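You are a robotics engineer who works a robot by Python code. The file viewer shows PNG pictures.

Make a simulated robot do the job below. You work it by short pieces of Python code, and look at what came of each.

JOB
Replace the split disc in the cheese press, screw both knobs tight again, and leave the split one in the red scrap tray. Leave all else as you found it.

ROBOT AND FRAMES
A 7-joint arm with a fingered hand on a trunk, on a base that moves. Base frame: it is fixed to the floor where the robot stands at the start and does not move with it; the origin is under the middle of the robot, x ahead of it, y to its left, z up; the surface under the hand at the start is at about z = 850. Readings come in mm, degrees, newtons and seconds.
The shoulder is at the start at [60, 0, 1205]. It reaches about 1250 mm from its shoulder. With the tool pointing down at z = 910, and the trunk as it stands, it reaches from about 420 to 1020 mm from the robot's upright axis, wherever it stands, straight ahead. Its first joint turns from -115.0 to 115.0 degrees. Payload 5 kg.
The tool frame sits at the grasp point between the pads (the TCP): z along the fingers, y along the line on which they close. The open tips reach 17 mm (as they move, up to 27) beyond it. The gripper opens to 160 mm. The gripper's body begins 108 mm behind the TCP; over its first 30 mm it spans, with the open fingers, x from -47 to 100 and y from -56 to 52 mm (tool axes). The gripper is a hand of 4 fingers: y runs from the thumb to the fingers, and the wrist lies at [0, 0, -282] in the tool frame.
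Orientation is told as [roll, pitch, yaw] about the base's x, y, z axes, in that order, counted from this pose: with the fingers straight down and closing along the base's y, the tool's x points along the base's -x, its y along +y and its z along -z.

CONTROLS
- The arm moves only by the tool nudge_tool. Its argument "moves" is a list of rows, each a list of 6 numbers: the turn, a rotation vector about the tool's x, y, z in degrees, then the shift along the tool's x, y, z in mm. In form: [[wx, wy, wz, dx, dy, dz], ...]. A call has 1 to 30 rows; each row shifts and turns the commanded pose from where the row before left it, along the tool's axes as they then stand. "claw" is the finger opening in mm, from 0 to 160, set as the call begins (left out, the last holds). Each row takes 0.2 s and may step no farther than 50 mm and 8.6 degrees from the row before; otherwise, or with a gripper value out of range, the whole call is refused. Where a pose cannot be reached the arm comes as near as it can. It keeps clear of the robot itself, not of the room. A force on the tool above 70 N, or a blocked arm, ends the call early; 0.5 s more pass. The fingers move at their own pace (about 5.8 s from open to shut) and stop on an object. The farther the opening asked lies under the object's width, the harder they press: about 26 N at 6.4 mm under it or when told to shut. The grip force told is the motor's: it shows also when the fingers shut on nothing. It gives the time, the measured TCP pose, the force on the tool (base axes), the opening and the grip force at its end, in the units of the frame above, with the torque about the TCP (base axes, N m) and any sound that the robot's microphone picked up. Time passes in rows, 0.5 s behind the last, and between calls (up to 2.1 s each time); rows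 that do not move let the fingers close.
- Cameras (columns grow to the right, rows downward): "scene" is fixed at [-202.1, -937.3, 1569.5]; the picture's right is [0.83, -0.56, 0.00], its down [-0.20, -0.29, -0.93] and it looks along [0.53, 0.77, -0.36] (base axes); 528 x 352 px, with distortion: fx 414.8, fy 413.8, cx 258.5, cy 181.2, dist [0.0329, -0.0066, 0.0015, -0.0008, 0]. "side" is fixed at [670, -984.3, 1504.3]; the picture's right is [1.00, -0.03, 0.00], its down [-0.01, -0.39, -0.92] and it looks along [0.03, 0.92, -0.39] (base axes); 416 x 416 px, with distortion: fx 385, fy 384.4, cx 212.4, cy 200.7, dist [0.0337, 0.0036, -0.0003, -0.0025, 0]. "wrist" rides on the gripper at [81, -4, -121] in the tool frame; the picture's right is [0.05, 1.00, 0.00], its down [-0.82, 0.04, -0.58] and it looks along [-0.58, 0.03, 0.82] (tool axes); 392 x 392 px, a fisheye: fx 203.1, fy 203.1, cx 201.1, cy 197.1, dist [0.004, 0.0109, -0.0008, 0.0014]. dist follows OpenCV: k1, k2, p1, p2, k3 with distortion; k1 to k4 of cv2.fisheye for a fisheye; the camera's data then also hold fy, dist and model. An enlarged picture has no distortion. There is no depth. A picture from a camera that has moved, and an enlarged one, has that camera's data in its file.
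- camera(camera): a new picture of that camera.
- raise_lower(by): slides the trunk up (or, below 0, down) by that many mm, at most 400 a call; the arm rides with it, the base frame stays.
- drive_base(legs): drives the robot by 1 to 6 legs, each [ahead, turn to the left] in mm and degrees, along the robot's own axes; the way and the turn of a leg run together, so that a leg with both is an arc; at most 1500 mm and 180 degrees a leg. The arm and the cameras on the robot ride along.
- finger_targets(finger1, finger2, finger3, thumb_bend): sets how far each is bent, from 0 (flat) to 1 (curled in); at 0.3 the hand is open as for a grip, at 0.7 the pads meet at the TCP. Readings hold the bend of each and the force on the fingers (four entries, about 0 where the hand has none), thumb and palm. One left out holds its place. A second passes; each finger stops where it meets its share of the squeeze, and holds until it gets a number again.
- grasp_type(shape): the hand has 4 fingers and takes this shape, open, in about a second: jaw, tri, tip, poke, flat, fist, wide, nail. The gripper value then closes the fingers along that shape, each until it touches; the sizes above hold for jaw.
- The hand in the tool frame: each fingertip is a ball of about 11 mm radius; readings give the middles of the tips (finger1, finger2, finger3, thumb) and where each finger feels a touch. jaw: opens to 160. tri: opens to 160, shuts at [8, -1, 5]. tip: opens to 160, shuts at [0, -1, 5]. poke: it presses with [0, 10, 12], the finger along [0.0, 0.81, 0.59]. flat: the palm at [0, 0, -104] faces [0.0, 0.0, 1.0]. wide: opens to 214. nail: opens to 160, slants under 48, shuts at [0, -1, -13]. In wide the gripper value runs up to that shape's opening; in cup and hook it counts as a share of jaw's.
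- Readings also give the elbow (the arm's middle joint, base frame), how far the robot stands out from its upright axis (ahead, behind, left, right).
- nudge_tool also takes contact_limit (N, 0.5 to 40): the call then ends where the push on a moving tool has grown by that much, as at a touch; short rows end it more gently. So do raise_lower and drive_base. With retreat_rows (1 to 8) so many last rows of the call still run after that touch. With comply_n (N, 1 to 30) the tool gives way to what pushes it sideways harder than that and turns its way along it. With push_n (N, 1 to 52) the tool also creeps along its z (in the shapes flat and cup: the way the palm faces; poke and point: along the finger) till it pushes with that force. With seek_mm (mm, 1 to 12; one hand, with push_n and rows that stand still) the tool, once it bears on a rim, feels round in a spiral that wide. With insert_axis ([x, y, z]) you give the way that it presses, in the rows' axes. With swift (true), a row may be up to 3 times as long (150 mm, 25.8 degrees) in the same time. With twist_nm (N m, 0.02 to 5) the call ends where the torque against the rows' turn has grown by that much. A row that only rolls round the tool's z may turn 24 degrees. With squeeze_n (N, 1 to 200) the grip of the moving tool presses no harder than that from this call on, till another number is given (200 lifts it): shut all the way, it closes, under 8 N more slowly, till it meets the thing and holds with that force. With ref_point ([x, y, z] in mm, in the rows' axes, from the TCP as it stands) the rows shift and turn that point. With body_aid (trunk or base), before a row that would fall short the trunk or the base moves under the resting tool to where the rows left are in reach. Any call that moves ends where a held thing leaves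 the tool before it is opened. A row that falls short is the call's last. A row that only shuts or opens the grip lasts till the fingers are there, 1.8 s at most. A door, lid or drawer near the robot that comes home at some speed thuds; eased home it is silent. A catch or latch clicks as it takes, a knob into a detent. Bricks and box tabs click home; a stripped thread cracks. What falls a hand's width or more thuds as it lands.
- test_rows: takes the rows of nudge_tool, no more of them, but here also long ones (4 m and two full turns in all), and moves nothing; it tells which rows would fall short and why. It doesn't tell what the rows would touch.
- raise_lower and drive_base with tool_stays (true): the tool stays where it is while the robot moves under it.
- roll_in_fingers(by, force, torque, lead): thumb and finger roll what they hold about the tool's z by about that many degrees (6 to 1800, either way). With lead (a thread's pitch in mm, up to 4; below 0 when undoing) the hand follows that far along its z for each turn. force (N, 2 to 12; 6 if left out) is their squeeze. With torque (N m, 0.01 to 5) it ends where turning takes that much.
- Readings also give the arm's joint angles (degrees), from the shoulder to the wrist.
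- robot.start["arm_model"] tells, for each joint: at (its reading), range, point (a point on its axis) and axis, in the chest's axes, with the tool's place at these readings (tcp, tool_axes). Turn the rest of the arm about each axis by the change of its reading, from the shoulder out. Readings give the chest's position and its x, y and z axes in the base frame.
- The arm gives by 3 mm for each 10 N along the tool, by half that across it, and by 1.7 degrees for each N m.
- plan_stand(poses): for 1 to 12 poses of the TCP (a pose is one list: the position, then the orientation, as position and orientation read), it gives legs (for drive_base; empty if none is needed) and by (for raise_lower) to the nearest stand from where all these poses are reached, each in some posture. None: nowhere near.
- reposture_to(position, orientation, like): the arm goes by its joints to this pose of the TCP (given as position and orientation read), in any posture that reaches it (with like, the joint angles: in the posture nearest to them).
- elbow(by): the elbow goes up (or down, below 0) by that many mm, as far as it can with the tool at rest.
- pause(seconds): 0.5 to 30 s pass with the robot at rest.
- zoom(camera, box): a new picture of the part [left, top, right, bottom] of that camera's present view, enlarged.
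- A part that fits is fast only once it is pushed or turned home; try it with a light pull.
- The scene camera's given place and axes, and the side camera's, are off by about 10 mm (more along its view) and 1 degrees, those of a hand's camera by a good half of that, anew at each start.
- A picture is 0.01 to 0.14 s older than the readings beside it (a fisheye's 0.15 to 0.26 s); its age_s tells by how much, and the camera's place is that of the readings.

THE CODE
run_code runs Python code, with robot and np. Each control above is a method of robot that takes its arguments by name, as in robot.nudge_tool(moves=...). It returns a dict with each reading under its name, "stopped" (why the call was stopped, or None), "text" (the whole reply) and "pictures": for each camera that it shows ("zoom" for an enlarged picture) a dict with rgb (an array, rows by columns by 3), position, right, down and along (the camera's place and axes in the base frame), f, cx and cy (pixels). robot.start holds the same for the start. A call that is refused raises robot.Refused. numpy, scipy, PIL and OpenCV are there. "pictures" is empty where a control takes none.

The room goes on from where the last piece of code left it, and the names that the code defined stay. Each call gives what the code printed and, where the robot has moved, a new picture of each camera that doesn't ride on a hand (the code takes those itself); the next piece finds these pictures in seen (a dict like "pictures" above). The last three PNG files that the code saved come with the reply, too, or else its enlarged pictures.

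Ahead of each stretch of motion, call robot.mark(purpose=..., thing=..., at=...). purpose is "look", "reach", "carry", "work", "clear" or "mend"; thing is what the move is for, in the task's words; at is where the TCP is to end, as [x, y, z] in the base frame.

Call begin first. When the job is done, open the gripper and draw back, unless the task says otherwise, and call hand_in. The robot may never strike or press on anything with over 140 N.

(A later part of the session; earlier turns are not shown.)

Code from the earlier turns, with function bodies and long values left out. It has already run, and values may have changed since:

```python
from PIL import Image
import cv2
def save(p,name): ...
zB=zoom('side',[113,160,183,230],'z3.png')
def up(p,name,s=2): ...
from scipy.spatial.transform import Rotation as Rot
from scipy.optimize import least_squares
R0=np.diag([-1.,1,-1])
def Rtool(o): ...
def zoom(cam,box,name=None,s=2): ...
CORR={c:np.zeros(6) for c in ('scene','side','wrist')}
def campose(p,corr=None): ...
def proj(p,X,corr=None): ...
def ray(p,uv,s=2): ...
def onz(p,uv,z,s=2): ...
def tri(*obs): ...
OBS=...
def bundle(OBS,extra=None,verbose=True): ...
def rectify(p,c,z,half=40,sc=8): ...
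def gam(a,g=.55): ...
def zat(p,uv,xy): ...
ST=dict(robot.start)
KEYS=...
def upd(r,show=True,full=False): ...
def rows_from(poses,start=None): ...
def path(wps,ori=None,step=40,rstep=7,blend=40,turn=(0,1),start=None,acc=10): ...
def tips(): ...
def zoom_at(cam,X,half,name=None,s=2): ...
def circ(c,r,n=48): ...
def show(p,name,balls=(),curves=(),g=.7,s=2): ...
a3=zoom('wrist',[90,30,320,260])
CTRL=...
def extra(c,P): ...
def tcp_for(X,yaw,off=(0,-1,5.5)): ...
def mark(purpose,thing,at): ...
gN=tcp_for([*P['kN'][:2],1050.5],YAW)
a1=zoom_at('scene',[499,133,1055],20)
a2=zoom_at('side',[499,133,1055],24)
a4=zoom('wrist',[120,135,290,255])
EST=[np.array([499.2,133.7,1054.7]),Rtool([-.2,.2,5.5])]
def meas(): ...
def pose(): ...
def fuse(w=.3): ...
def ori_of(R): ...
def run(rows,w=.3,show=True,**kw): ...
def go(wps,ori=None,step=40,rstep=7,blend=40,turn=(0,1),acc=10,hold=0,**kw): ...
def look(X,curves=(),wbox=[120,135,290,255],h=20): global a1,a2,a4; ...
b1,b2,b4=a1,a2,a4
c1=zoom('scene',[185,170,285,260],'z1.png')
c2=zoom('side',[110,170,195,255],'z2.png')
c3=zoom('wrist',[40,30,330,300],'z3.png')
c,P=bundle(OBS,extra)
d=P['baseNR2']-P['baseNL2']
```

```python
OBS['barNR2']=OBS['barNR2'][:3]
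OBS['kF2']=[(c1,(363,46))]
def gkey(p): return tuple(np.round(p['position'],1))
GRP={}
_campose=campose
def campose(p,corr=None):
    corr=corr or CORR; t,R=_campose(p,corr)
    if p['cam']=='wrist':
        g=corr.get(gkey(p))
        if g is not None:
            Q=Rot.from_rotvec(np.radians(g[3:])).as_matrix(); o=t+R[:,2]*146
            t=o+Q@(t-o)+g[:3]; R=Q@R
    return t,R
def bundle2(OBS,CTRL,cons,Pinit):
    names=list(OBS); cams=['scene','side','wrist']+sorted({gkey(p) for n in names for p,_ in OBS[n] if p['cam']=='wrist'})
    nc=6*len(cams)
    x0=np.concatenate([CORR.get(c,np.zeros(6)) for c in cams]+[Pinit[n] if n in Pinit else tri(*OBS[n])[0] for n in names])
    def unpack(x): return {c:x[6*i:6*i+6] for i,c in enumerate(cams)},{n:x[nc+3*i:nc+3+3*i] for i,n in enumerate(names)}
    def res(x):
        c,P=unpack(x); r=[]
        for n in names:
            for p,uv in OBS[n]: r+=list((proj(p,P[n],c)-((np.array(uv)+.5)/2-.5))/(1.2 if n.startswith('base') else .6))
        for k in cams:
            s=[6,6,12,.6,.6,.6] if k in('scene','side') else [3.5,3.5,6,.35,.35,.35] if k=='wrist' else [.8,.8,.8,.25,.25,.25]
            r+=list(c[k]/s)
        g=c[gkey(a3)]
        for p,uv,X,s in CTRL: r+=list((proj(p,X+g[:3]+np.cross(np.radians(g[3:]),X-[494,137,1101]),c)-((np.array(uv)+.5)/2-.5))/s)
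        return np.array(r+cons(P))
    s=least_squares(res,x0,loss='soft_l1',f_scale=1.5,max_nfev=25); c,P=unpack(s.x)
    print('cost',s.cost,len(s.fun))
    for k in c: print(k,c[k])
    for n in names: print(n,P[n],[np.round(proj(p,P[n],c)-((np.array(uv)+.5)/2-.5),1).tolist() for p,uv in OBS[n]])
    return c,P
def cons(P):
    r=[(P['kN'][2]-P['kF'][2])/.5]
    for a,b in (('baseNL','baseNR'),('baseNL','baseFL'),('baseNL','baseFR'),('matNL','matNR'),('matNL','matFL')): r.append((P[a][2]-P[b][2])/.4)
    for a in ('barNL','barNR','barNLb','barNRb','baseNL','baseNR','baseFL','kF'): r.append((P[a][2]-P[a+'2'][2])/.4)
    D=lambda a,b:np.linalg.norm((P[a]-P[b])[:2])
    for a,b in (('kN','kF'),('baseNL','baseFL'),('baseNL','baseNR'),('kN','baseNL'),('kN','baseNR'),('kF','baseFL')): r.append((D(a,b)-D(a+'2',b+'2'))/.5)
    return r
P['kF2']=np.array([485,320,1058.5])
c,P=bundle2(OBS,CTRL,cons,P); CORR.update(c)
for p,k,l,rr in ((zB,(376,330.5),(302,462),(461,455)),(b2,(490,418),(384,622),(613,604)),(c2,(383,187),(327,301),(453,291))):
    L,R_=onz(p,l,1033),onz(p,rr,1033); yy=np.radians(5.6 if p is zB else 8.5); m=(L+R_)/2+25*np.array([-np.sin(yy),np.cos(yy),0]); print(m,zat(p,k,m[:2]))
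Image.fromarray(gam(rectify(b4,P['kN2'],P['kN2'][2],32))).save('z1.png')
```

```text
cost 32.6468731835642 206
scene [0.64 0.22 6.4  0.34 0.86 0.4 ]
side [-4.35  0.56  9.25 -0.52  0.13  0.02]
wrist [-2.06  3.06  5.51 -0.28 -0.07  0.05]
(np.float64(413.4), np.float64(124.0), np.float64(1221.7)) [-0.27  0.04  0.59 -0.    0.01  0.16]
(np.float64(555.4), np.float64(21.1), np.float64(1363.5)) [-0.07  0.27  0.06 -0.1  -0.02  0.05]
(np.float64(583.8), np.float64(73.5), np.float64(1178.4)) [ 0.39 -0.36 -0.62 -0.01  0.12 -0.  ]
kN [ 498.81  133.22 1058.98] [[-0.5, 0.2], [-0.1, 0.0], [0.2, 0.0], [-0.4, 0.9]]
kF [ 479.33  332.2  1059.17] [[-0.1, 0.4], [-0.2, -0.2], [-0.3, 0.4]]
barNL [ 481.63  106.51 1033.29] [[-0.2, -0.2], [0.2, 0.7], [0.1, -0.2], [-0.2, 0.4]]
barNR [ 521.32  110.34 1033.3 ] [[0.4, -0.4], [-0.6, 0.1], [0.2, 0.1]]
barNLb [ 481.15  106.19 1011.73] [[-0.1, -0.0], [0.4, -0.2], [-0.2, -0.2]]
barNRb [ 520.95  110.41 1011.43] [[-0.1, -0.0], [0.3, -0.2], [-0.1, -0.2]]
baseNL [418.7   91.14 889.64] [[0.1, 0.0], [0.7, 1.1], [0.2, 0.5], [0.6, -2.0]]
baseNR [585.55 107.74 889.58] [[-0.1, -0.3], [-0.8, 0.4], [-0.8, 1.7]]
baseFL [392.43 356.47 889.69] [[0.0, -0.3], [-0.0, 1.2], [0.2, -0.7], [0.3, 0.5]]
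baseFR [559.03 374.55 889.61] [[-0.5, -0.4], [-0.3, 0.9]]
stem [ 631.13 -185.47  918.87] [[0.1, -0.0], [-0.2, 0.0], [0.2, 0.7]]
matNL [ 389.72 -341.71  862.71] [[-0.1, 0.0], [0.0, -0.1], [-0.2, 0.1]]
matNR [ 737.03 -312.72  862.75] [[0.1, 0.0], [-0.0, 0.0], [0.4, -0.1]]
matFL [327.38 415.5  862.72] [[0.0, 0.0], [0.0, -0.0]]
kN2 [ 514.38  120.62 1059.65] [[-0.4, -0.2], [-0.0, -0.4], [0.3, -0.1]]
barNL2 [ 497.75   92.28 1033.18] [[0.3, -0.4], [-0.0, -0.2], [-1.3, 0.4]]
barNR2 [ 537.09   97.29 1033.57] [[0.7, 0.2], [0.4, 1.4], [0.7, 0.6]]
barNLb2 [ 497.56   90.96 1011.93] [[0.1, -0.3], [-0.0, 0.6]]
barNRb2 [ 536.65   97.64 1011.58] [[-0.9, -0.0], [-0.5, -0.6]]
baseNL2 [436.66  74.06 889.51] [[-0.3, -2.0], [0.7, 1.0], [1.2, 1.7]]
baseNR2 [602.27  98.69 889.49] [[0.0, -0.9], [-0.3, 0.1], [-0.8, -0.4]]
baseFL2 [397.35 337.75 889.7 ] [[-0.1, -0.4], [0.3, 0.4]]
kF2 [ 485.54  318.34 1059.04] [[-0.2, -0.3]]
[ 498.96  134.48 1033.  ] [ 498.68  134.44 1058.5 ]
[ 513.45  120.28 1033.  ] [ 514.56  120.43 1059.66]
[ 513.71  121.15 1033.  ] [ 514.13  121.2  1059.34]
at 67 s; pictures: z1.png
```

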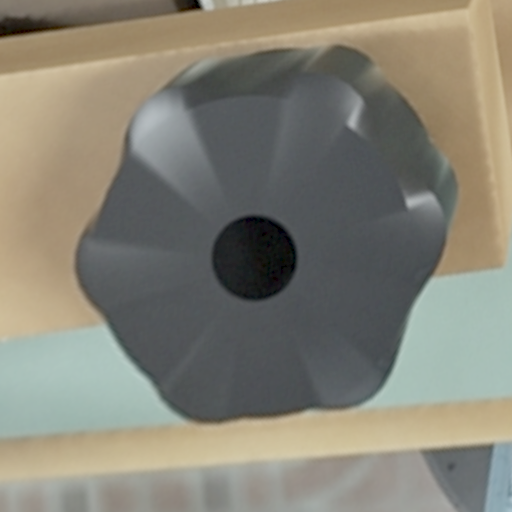

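```python
s0=dict(robot.start['pictures']['scene'],cam='scene'); s1=dict(robot.start['pictures']['side'],cam='side')
print('purple top',tri((s0,(410,178)),(s1,(436,166))),'card top',tri((s0,(640,306)),(s1,(526,328))),tri((s0,(502,266)),(s1,(474,266))),'card foot',onz(c3,(246,187),863))
g=CORR[gkey(b4)]; EST[0]=meas()[0]+g[:3]; EST[1]=Rot.from_rotvec(np.radians(g[3:])).as_matrix()@meas()[1]
KN=P['kN2'].copy(); KF=P['kF2'].copy()
def yaw_now(): return ori_of(EST[1])[2]
def roll_rows(dyaw,dz=0.,mx=23.5,acc=8):
    for n in range(1,40):
        k=np.arange(n); v=np.minimum(np.minimum((k+1)*acc,(n-k)*acc),mx).astype(float)
        if v.sum()>=abs(dyaw): break
    v/=v.sum()
    return [[0,0,round(float(-dyaw*a),3),0,0,round(float(-dz*a),3)] for a in v]
mark('reach','near knob',[KN[0],KN[1],1056])
first=rows_from([(np.array([KN[0],KN[1],1056.]),Rtool([0,0,135]))])
rest=roll_rows(-162)
print(robot.test_rows(moves=first+rest+roll_rows(-180))['text'])
run(first+rest,claw=64)
WB=[130,140,280,250]
d1=zoom('wrist',WB)
run(roll_rows(-180))
d2=zoom('wrist',WB)
show(d1,'z1.png',(),[circ(KN,5.2,16)],g=.5); show(d2,'z2.png',(),[circ(KN,5.2,16)],g=.5)
```

```text
purple top (array([ 759.48,  875.72, 1283.47]), [0.95, 0.95]) card top (array([ 867.38,  174.6 , 1116.65]), [1.98, 1.98]) (array([ 823.58,  577.69, 1118.87]), [0.85, 0.85]) card foot [712.56 161.28 863.  ]
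every row is in reach
fingertips at the last pose, as now bent (base frame): [[487.0, 3.0, 1066.0], [481.0, 58.0, 1050.0], [431.0, 25.0, 1072.0], [547.0, 188.0, 1052.0]]
stopped: None | time=69.7 position=[514.6, 122.1, 1057.4] orientation=[0.1, -0.1, -27.0] contact_force=[-1.1, 0.4, 0.0] wrist_torque=[0.0, -0.01, 0.01] finger_gap=64.4 grip_force=0.2 finger forces=[0.0, 0.0, 0.0, 0.0, 0.0, 0.0] fingertips=[[30.3, 125.3, -14.4], [-0.2, 42.4, 6.0], [-30.6, 124.3, -15.4], [0.8, -45.4, 4.0]] joint angles=[18.3, 16.3, 37.3, 129.5, -15.9, 38.4, -32.5]
   extra: {"joints allow a turn about the tool's z of": [280.0, -190.0]}
   est [ 514.44  121.06 1056.42] [  0.03  -0.03 -27.  ]
stopped: None | time=72.3 position=[512.8, 121.4, 1057.5] orientation=[0.1, -0.1, 152.7] contact_force=[0.2, -0.3, 1.0] wrist_torque=[0.02, 0.04, 0.02] finger_gap=64.4 grip_force=0.0 finger forces=[0.1, 0.1, 0.1, 0.0, 0.1, 0.0] fingertips=[[30.3, 125.3, -14.4], [-0.2, 42.4, 6.0], [-30.6, 124.3, -15.4], [0.8, -45.4, 4.0]] joint angles=[-14.7, 13.3, 0.4, 129.5, -0.1, 37.3, 132.5]
   extra: {"joints allow a turn about the tool's z of": [100.0, -360.0]}
   est [ 513.95  121.16 1056.74] [  0.01  -0.01 152.91]
at 72 s; pictures: scene, side, z1.png, z2.png
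```

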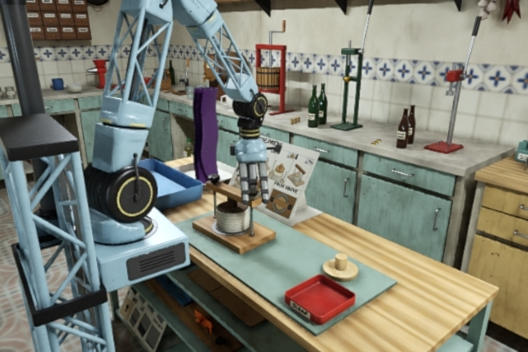

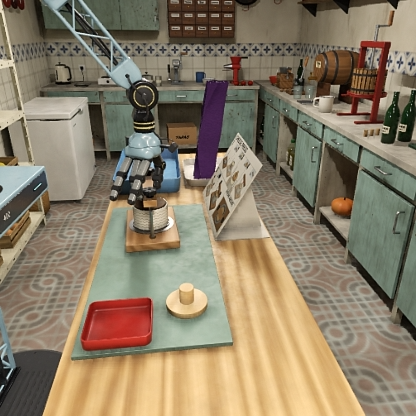

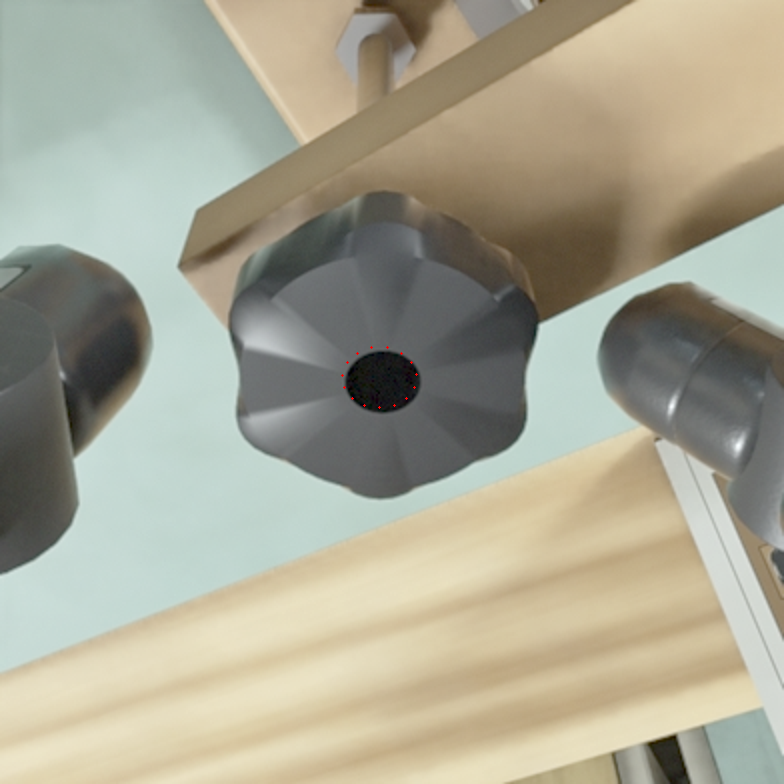

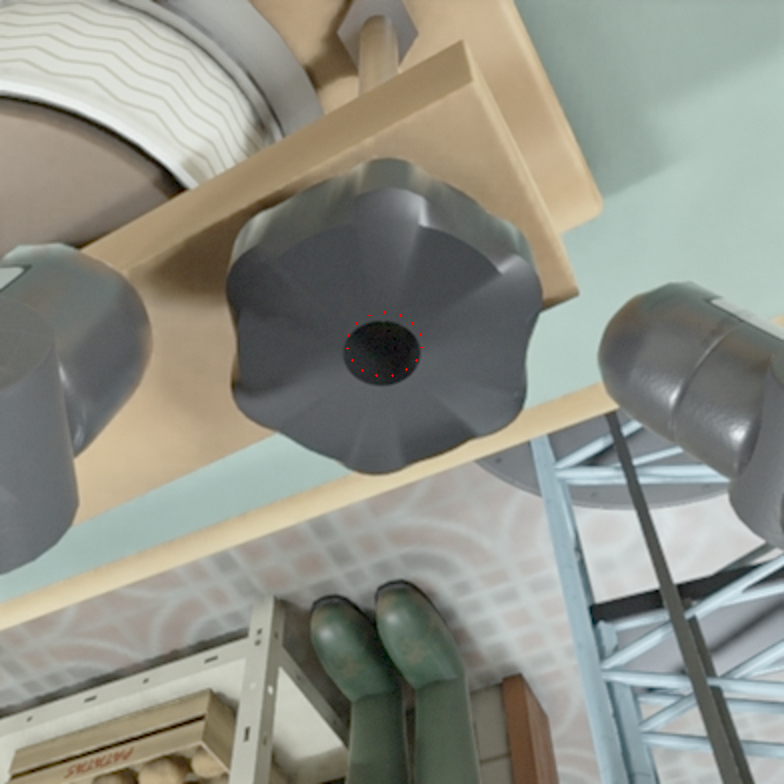

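```python
Rs=Rtool(robot.start['orientation']); ps=np.array(robot.start['position'])
wp=robot.start['pictures']['wrist']
Rc0=np.array([wp['right'],wp['down'],wp['along']]).T
R_tc=Rs.T@Rc0; t_tc=Rs.T@(wp['position']-ps); print(t_tc)
def tcp_of(p):
    R=np.array([p['right'],p['down'],p['along']]).T@R_tc.T; U,_,V=np.linalg.svd(R); R=U@V
    return p['position']-R@t_tc,R
for p in (a3,b4,d1,d2):
    t,R=tcp_of(p); print(t,ori_of(R),p['age_s'])
print(onz(d1,(383,381.5),KN[2]),onz(d2,(382,353),KN[2]))
d3=zoom('wrist',WB); t,R=tcp_of(d3); print(t,ori_of(R))
show(d3,'z1.png',(),[circ(KN,5.2,16)],g=.5)
```

```text
[  81.9    -5.51 -120.79]
[ 494.69  137.88 1101.17] [ 0.05 -0.18  5.79] 0.234
[ 517.5   117.07 1055.78] [  0.48   1.33 141.97] 0.25
[ 513.46  123.07 1057.32] [  0.03   0.07 -27.2 ] 0.236
[ 510.93  120.88 1058.07] [  0.02  -0.11 152.6 ] 0.249
[ 515.1   120.83 1059.65] [ 513.3   121.48 1059.65]
[ 510.93  120.88 1058.07] [  0.02  -0.11 152.6 ]
at 72 s; pictures: z1.png
```

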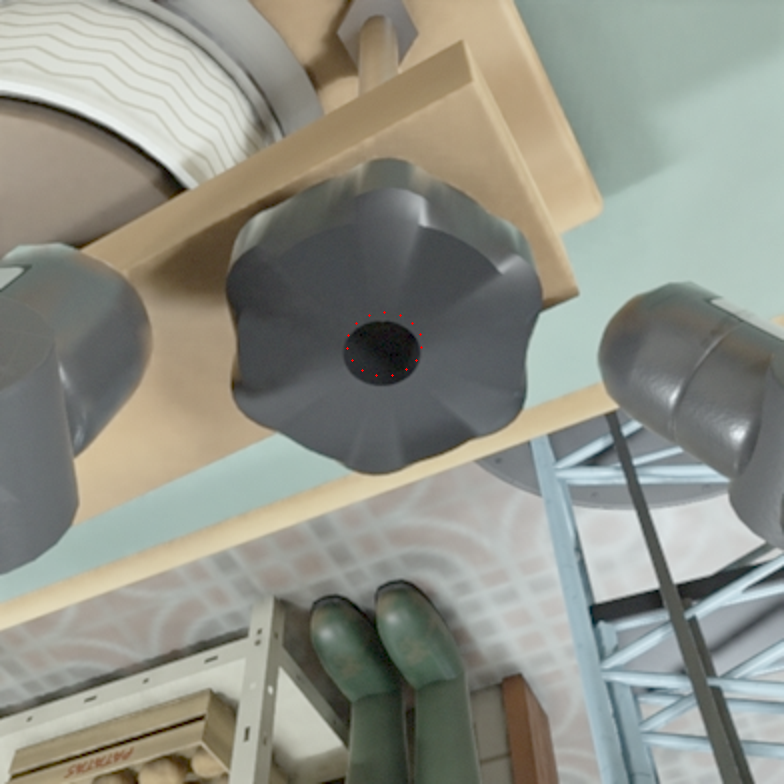

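```python
t_tc=np.array([82.2,-4,-121.])
KN=np.array([514.3,121.0,1059.65])
EST[0]=np.array([512.25,121.95,1057.5])
KEYS.insert(4,'mean force')
mark('work','near knob',[KN[0],KN[1],1057])
run(rows_from([(np.array([KN[0],KN[1],1056.3]),Rtool([0,0,153]))])+[[0]*6]*6,claw=30,squeeze_n=14)
d1=zoom('wrist',WB)
run(roll_rows(120,dz=.7,mx=18,acc=6)+[[0]*6]*2)
d2=zoom('wrist',WB)
show(d1,'z1.png',(),[circ(KN,5.2,16)],g=.5); show(d2,'z2.png',(),[circ(KN,5.2,16)],g=.5)
a2=zoom_at('side',KN,24); show(a2,'z3.png',(),[circ(P['kN2'],5.2,16),P['barNL2'],P['barNR2']])
```

```text
stopped: None | time=74.2 position=[514.2, 120.9, 1055.9] orientation=[0.1, -0.1, 152.9] contact_force=[-0.3, -1.3, -0.2] mean force=[-0.05, -0.53, 0.24] wrist_torque=[-0.04, 0.01, -0.02] finger_gap=40.6 grip_force=13.6 finger forces=[0.0, 13.0, 0.1, 0.0, 12.2, 0.0] fingertips=[[30.3, 104.1, 0.2], [-0.6, 29.6, 6.6], [-29.8, 103.9, 1.0], [-0.2, -32.8, 4.1]] joint angles=[-14.6, 13.6, 0.4, 129.3, -0.2, 37.2, 132.2]
   extra: {'mean force': [-0.05, -0.53, 0.24], 'touch': [None, [1.5, 22.9, 6.0], None, [-1.2, -23.6, 3.6]], "joints allow a turn about the tool's z of": [100.0, -360.0]}
   est [ 514.27  120.97 1056.18] [  0.03  -0.03 152.97]
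stopped: None | time=76.5 position=[515.7, 119.4, 1056.5] orientation=[0.4, 0.1, -86.8] contact_force=[-0.3, -0.4, 0.8] mean force=[0.09, -0.95, 0.11] wrist_torque=[-0.04, 0.03, -0.1] finger_gap=40.6 grip_force=13.3 finger forces=[0.1, 13.1, 0.0, 0.0, 13.5, 0.0] fingertips=[[30.3, 94.8, 4.0], [-0.6, 29.6, 6.6], [-30.2, 94.3, 5.5], [-0.2, -32.8, 4.1]] joint angles=[6.1, 14.6, 23.3, 129.5, -9.6, 37.1, 21.0]
   extra: {'mean force': [0.09, -0.95, 0.11], 'touch': [None, [1.6, 23.5, 5.8], None, [-1.7, -23.0, 4.1]], "joints allow a turn about the tool's z of": [220.0, -250.0]}
   est [ 514.7   120.5  1056.77] [  0.09   0.02 -86.96]
at 77 s; pictures: scene, side, z1.png, z2.png, z3.png
```

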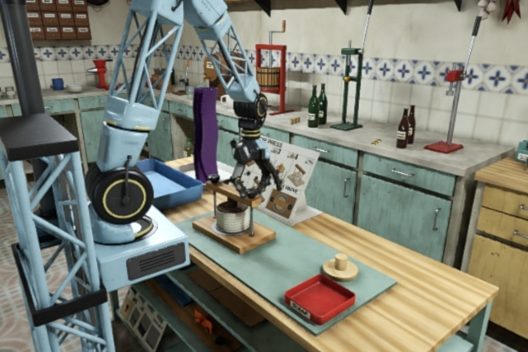

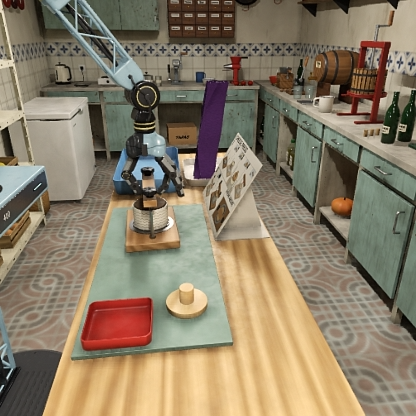

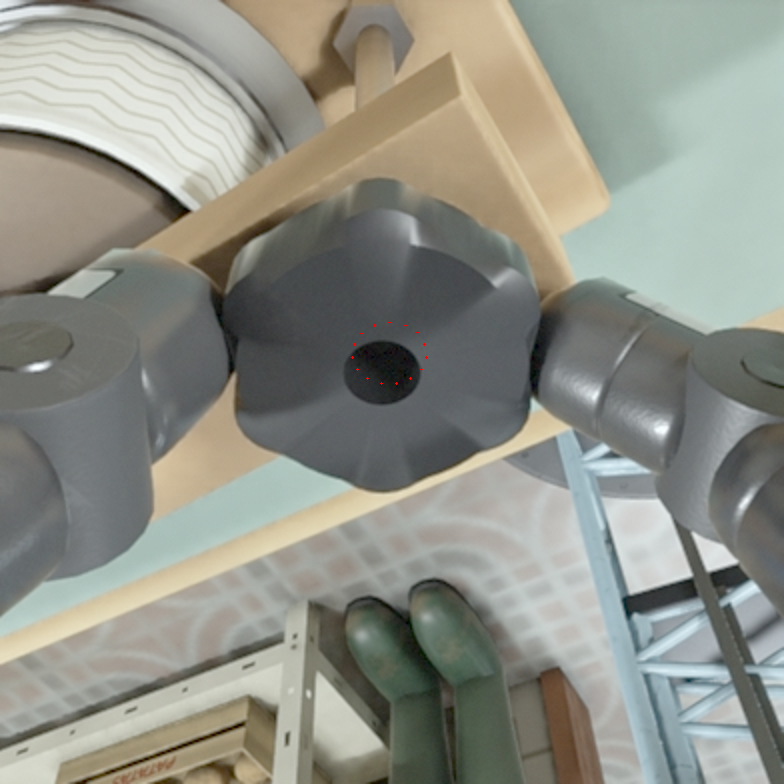

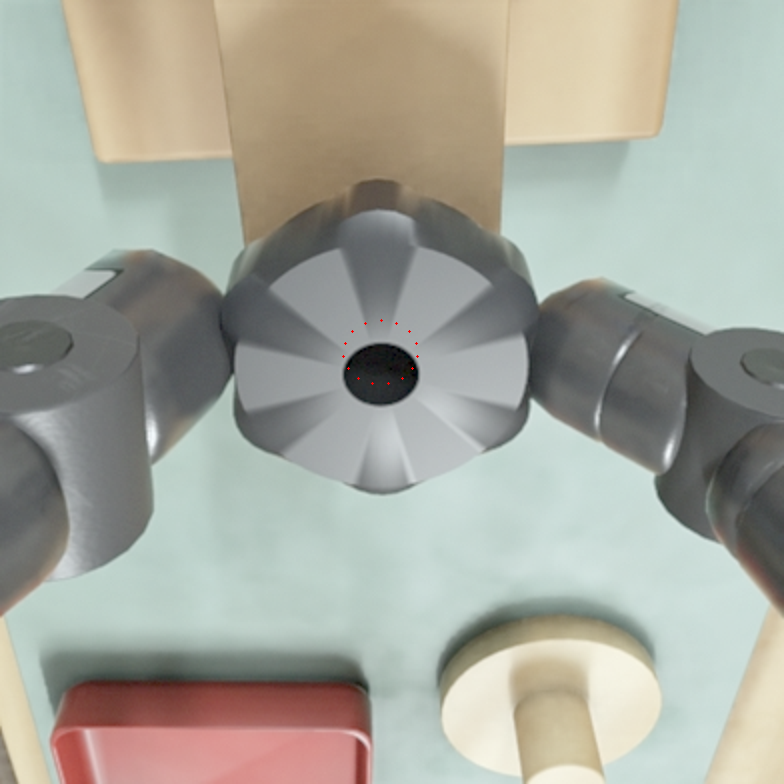

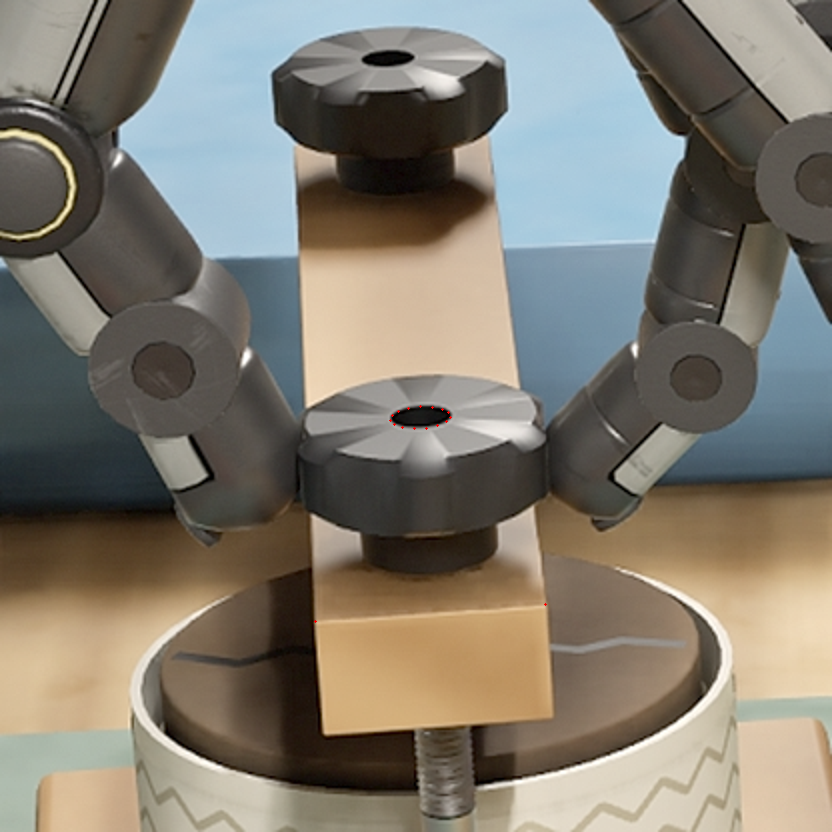

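```python
EST[0]=np.array([514.3,121.0,1057.0]); EST[1]=Rtool([0.1,0,-87])
KEYS[:]=['time','position','orientation','mean force','wrist_torque','finger_gap','grip_force','finger forces','fingertips','joint angles']
def upd(r,show=True,full=False):
    ST.update({k:v for k,v in r.items() if k!='pictures'})
    if full: print(r['text'])
    elif show:
        ks=[k for k in KEYS if k in r]+([] if 'mean force' in r or 'contact_force' not in r else ['contact_force'])
        print('stopped:',r.get('stopped'),'|',' '.join(f"{k}={np.round(r[k],2).tolist()}" for k in ks))
        ex=[k for k in r if k not in robot.start and k not in('pictures','mean force')]
        if ex: print('   extra:',{k:r[k] for k in ex})
    return r
_run=run
def run(rows,w=0.,**kw): return _run(rows,w=w,**kw)
Z=[[0]*6]
run(roll_rows(180,dz=.75+.9)+Z*3)
d2=zoom('wrist',WB); show(d2,'z2.png',(),[],g=.5)
a2=zoom_at('side',KN,24); show(a2,'z3.png',(),[circ(P['kN2'],5.2,16),P['barNL2'],P['barNR2']])
```

```text
stopped: None | time=80.0 position=[515.7, 122.2, 1058.7] orientation=[-0.1, -0.3, 93.0] mean force=[0.24, 1.13, -0.75] wrist_torque=[0.04, 0.07, -0.01] finger_gap=40.2 grip_force=13.7 finger forces=[0.1, 12.4, 0.0, 0.1, 13.2, 0.1] fingertips=[[30.3, 94.8, 4.0], [-0.6, 29.6, 6.6], [-30.2, 94.3, 5.5], [-0.2, -32.8, 4.1]] joint angles=[40.7, 26.5, 65.3, 129.4, -35.1, 44.3, -134.2]
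   extra: {'touch': [None, [0.6, 22.8, 6.9], None, [-2.0, -23.4, 3.9]], "joints allow a turn about the tool's z of": [360.0, -70.0]}
   est [ 514.3   121.   1058.65] [-0.1  0.  93. ]
at 80 s; pictures: scene, side, z2.png, z3.png
```

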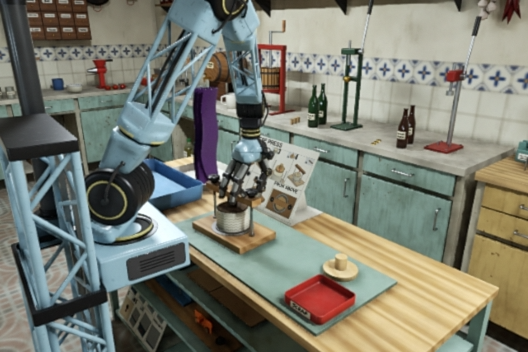

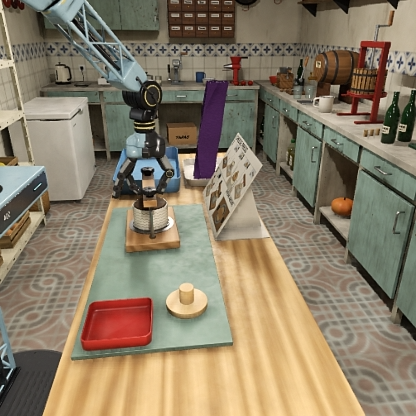

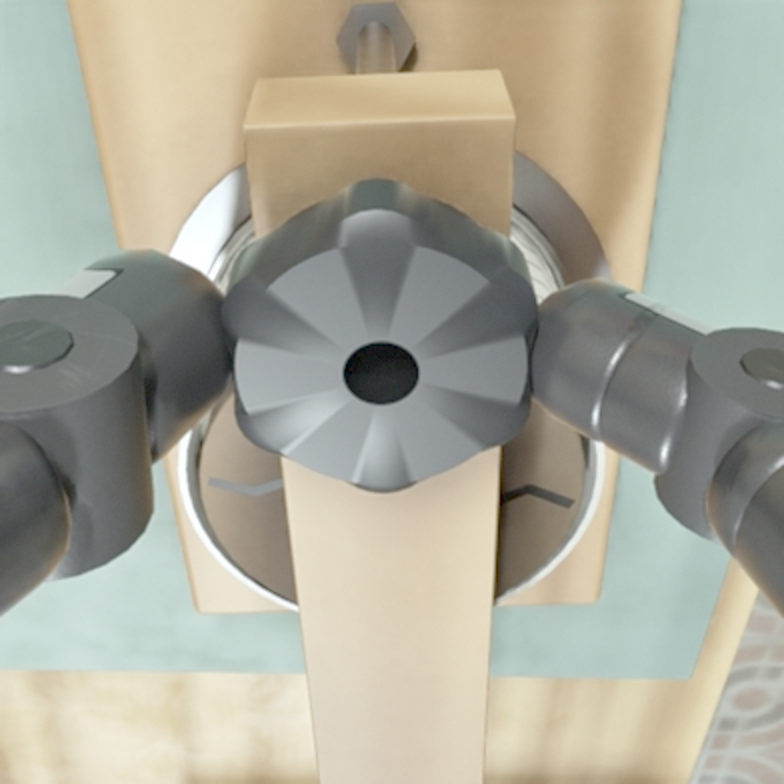

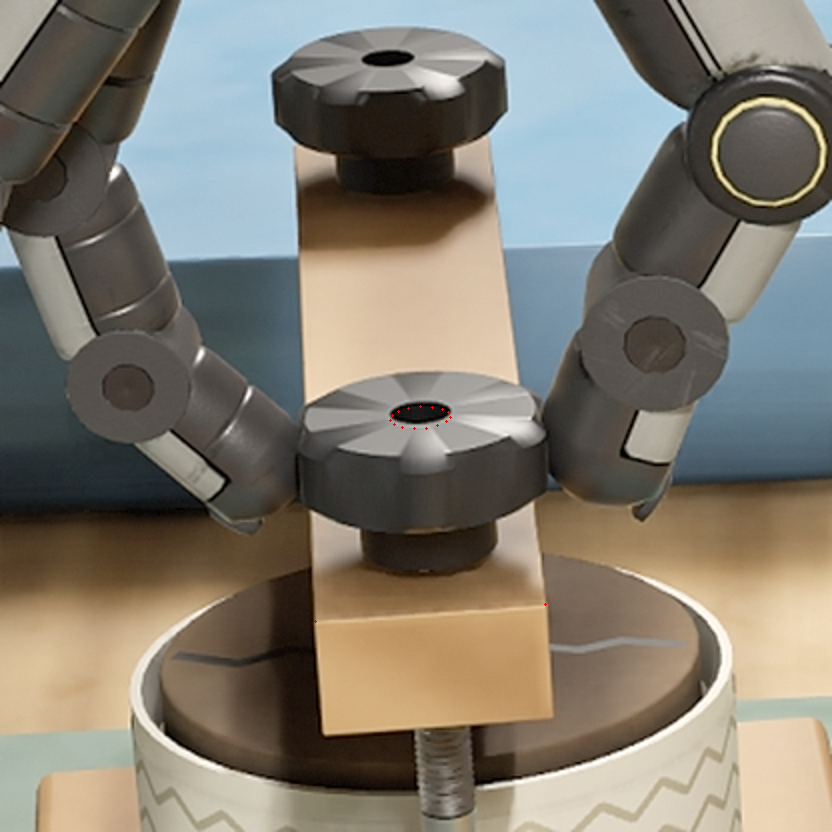

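```python
from scipy import ndimage as ndi
def find_hole(p,X,win=16,r=5.2):
    """dark ellipse of the knob's bore near the projection of X; returns 2x pixel and contrast"""
    g=cv2.cvtColor(p['rgb'],cv2.COLOR_RGB2GRAY).astype(np.float32); g=np.log(g+12)
    g=cv2.resize(g,None,fx=2,fy=2,interpolation=cv2.INTER_CUBIC)
    c=(proj(p,X)+.5)*2-.5; e=(proj(p,circ(X,r))+.5)*2-.5-c; h=int(np.abs(e).max()*1.5)+2
    def m(s):
        a=np.zeros((2*h+1,2*h+1),np.uint8); cv2.fillPoly(a,[np.round((e*s+h)*16).astype(np.int32)],255,cv2.LINE_AA,4); return a/255.
    i=m(1)-m(.6); o=m(1.35)-m(1); k=(o/o.sum()-i/i.sum()).astype(np.float32)
    f=cv2.filter2D(g,-1,k); x,y=np.round(c).astype(int); w=2*win
    sub=f[y-w:y+w+1,x-w:x+w+1]; j,i=np.unravel_index(sub.argmax(),sub.shape); Y,X_=y-w+j,x-w+i
    dx=.5*(f[Y,X_-1]-f[Y,X_+1])/(f[Y,X_-1]-2*f[Y,X_]+f[Y,X_+1]); dy=.5*(f[Y-1,X_]-f[Y+1,X_])/(f[Y-1,X_]-2*f[Y,X_]+f[Y+1,X_])
    return np.array([X_+dx,Y+dy]),float(sub.max())
def knob_z(K,cam='side'):
    global a2
    a2=zoom_at(cam,K,24); uv,q=find_hole(a2,K,10); return zat(a2,uv,K[:2]),q
KNv=P['kN2'].copy()
print(knob_z(KNv))
def undo_stroke(pre,pull=2.5,ang=300):
    run(Z*3+roll_rows(-ang,dz=-pre),claw=60,show=False)
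    assert not ST['stopped']
    run(Z*4,claw=34,squeeze_n=14,show=False)
    print('grip',ST['finger_gap'],ST['grip_force'],ST['contact_force'])
    r=run(roll_rows(ang,dz=1.5*ang/360+pull)+Z*3,show=False)
    print('end',r['stopped'],r['time'],r['mean force'],r['wrist_torque'],r['finger_gap'],r['position'],r['joint angles'],EST[0])
    return r
r=undo_stroke(1.1); print(knob_z(KNv+[0,0,2]))
d2=zoom('wrist',WB); show(d2,'z2.png',(),[],g=.5); show(a2,'z3.png',(),[circ(P['kN2'],5.2,16),P['barNL2'],P['barNR2']])
```

```text
(array([ 514.36,  120.62, 1060.68]), 1.7819145917892456)
grip 42.4 14.3 [-0.4, 0.6, -0.2]
end None 92.6 [-0.19, 2.38, -9.59] [-0.01, 0.03, -0.04] 40.1 [514.8, 120.8, 1058.3] [40.4, 25.7, 64.5, 129.5, -34.0, 43.8, -135.8] [ 514.29  121.   1061.31]
(array([ 514.35,  120.61, 1061.96]), 1.7743217945098877)
at 93 s; pictures: scene, side, z2.png, z3.png
```

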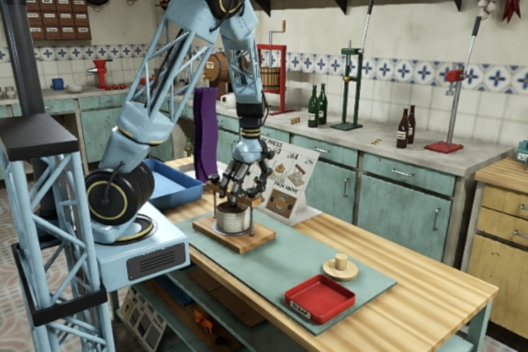

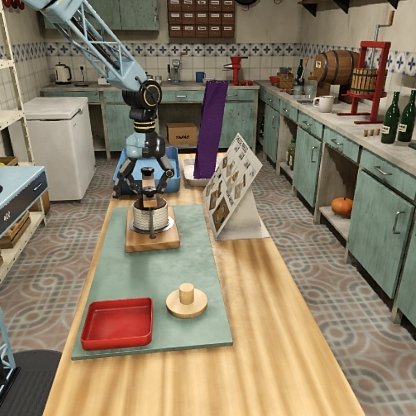

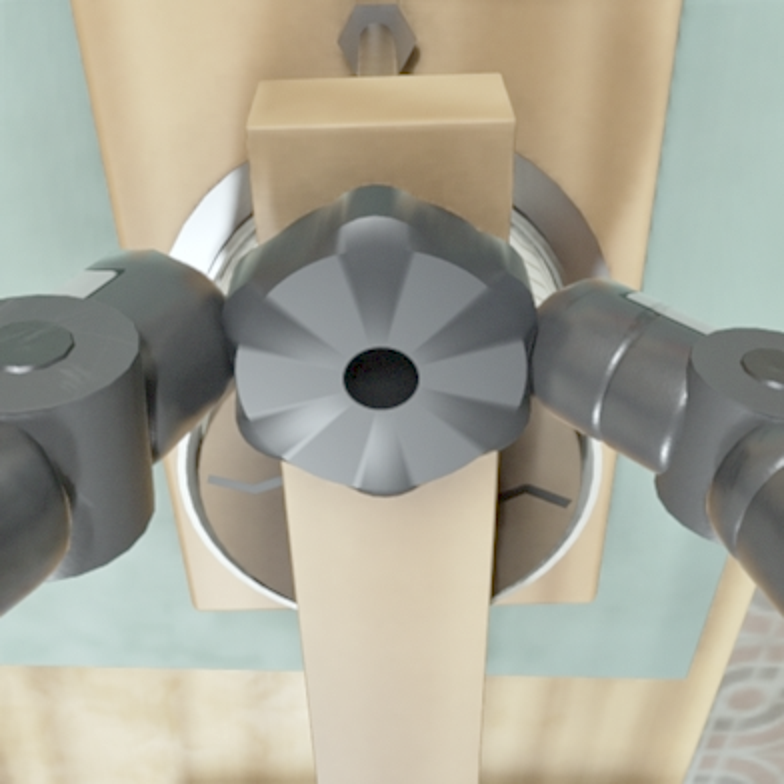

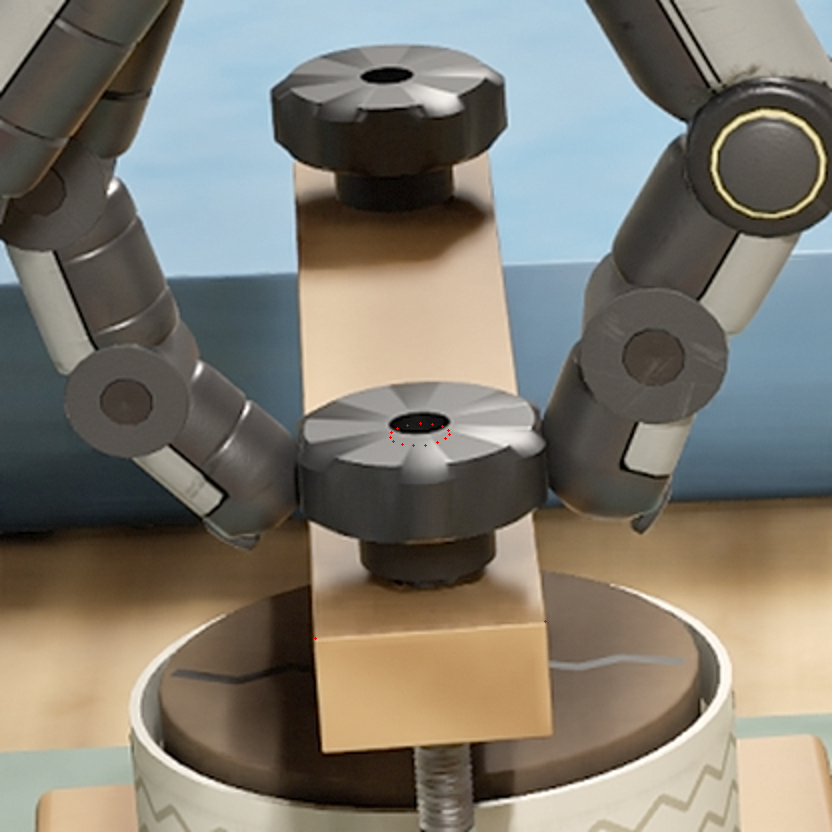

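```python
def hole_px():
    global d1
    d1=zoom('wrist',WB); t,R=tcp_of(d1); uv,q=find_hole(d1,t+[0,0,3],25); return uv,round(q,2),t
def undo_stroke(pre,pull=1.2,ang=300):
    r=run(Z*3+roll_rows(-ang,dz=-pre),claw=60,show=False)
    assert not ST['stopped']
    print('back',r['position'],hole_px(),EST[0])
    run(Z*4,claw=34,squeeze_n=14,show=False)
    print('grip',ST['finger_gap'],ST['grip_force'],ST['mean force'],ST['position'])
    r=run(roll_rows(ang,dz=1.5*ang/360+pull)+Z*3,show=False)
    print('end',r['stopped'],r['time'],r['mean force'],r['wrist_torque'],r['finger_gap'],r['position'],EST[0],hole_px())
    return r
r=undo_stroke(2.5); print(knob_z(KNv+[0,0,3]))
show(d1,'z2.png',(),[],g=.5); show(a2,'z3.png',(),[circ(P['kN2'],5.2,16),P['barNL2'],P['barNR2']])
```

```text
back [515.3, 120.5, 1058.5] (array([379.44, 379.18]), 0.96, array([ 514.86,  121.23, 1059.75])) [ 514.3   121.   1058.81]
grip 40.9 14.0 [-0.05, 0.01, -0.17] [515.3, 120.6, 1057.9]
end None 105.0 [-0.31, 0.71, -1.71] [0.0, 0.03, 0.0] 39.7 [517.2, 120.4, 1060.1] [ 514.29  121.   1061.26] (array([382.27, 378.85]), 1.7, array([ 515.3 ,  122.03, 1060.69]))
(array([ 514.39,  120.62, 1063.21]), 1.7667009830474854)
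at 105 s; pictures: scene, side, z2.png, z3.png
```

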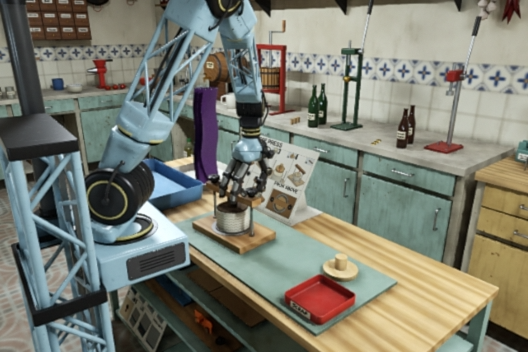

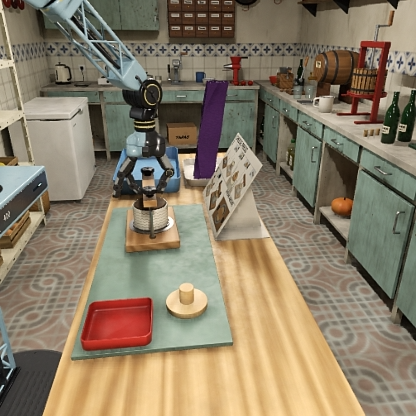

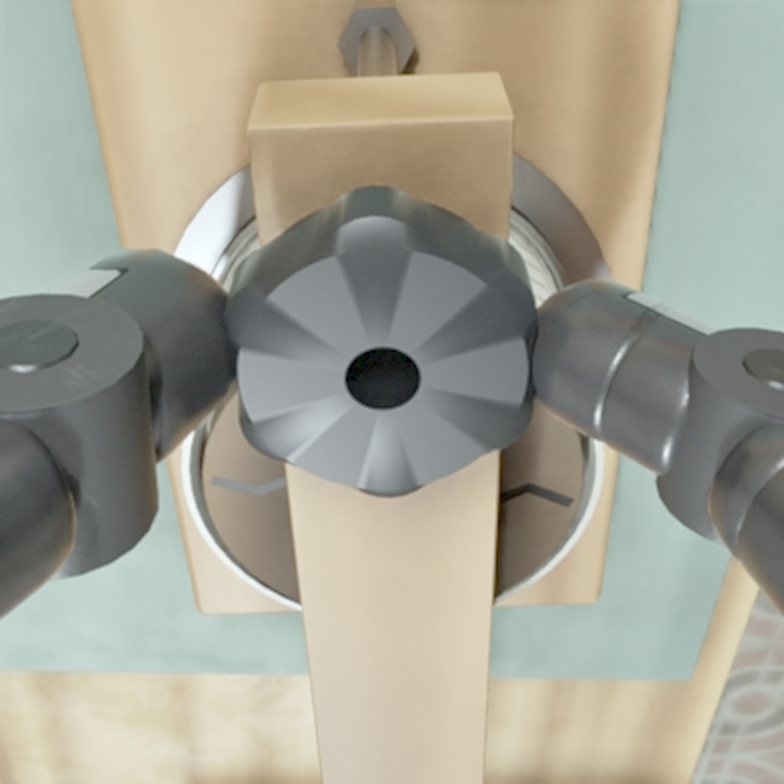

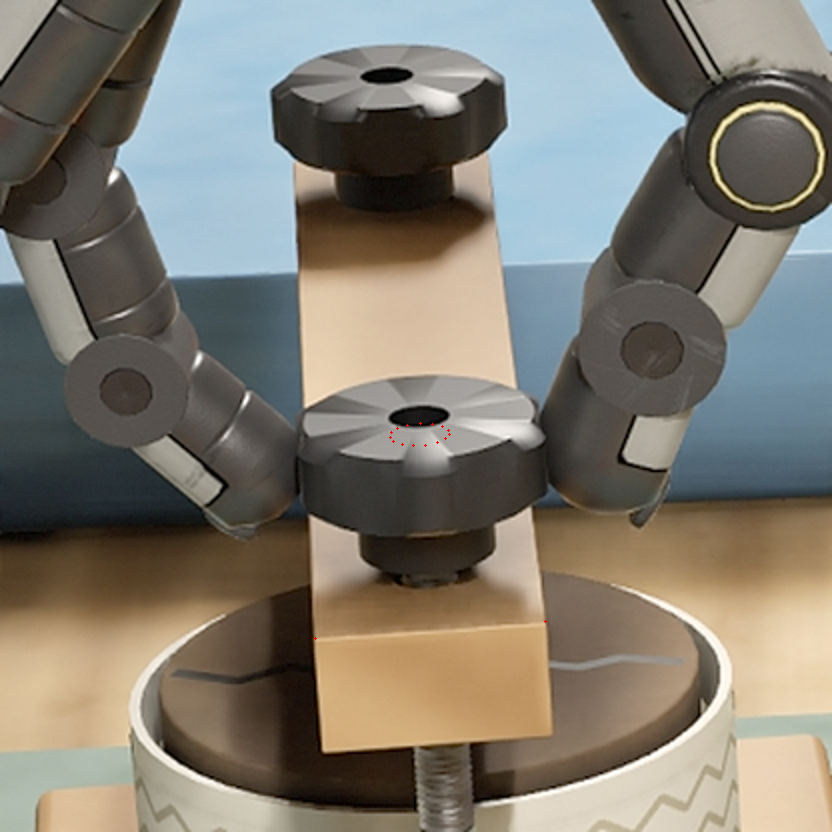

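```python
zk=1063.21; pre=1.2
for i in range(4):
    r=undo_stroke(pre,1.5); pre=1.5
    K,q=knob_z(np.r_[KNv[:2],zk+1.5]); print('knob',K,q,K[2]-zk); dz=K[2]-zk; zk=K[2]
    if r['stopped'] or abs(dz-1.25)>.4 or r['mean force'][2]>-1.1 or np.hypot(*r['mean force'][:2])>4: break
show(d1,'z2.png',(),[],g=.5); show(a2,'z3.png',(),[circ(P['kN2'],5.2,16),P['barNL2'],P['barNR2']]); show(zoom_at('scene',KNv,18),'z1.png')
```

```text
back [515.2, 120.8, 1059.3] (array([377.63, 376.87]), 0.95, array([ 514.14,  120.8 , 1060.74])) [ 514.29  121.   1060.06]
grip 41.8 14.0 [-0.15, -0.27, -0.05] [515.0, 120.8, 1059.1]
end None 116.6 [-1.37, 1.33, -3.32] [0.06, 0.07, 0.01] 40.7 [516.4, 121.7, 1060.8] [ 514.29  121.   1062.81] (array([380.04, 376.85]), 1.72, array([ 515.04,  122.24, 1062.65]))
knob [ 514.34  120.61 1064.42] 1.753067135810852 1.2129275011839127
back [516.6, 121.2, 1060.8] (array([377.42, 377.24]), 0.99, array([ 514.18,  120.92, 1061.68])) [ 514.29  121.   1061.31]
grip 42.1 13.9 [0.31, 0.36, -0.05] [515.8, 121.1, 1059.5]
end None 127.8 [0.05, 0.03, -0.25] [0.01, 0.0, 0.02] 42.0 [514.7, 121.0, 1063.4] [ 514.29  121.   1064.06] (array([381.69, 381.19]), 1.67, array([ 513.89,  121.26, 1064.28]))
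knob [ 513.89  120.55 1067.94] 1.7410049438476562 3.518583711628253
at 128 s; pictures: scene, side, z2.png, z3.png, z1.png
```

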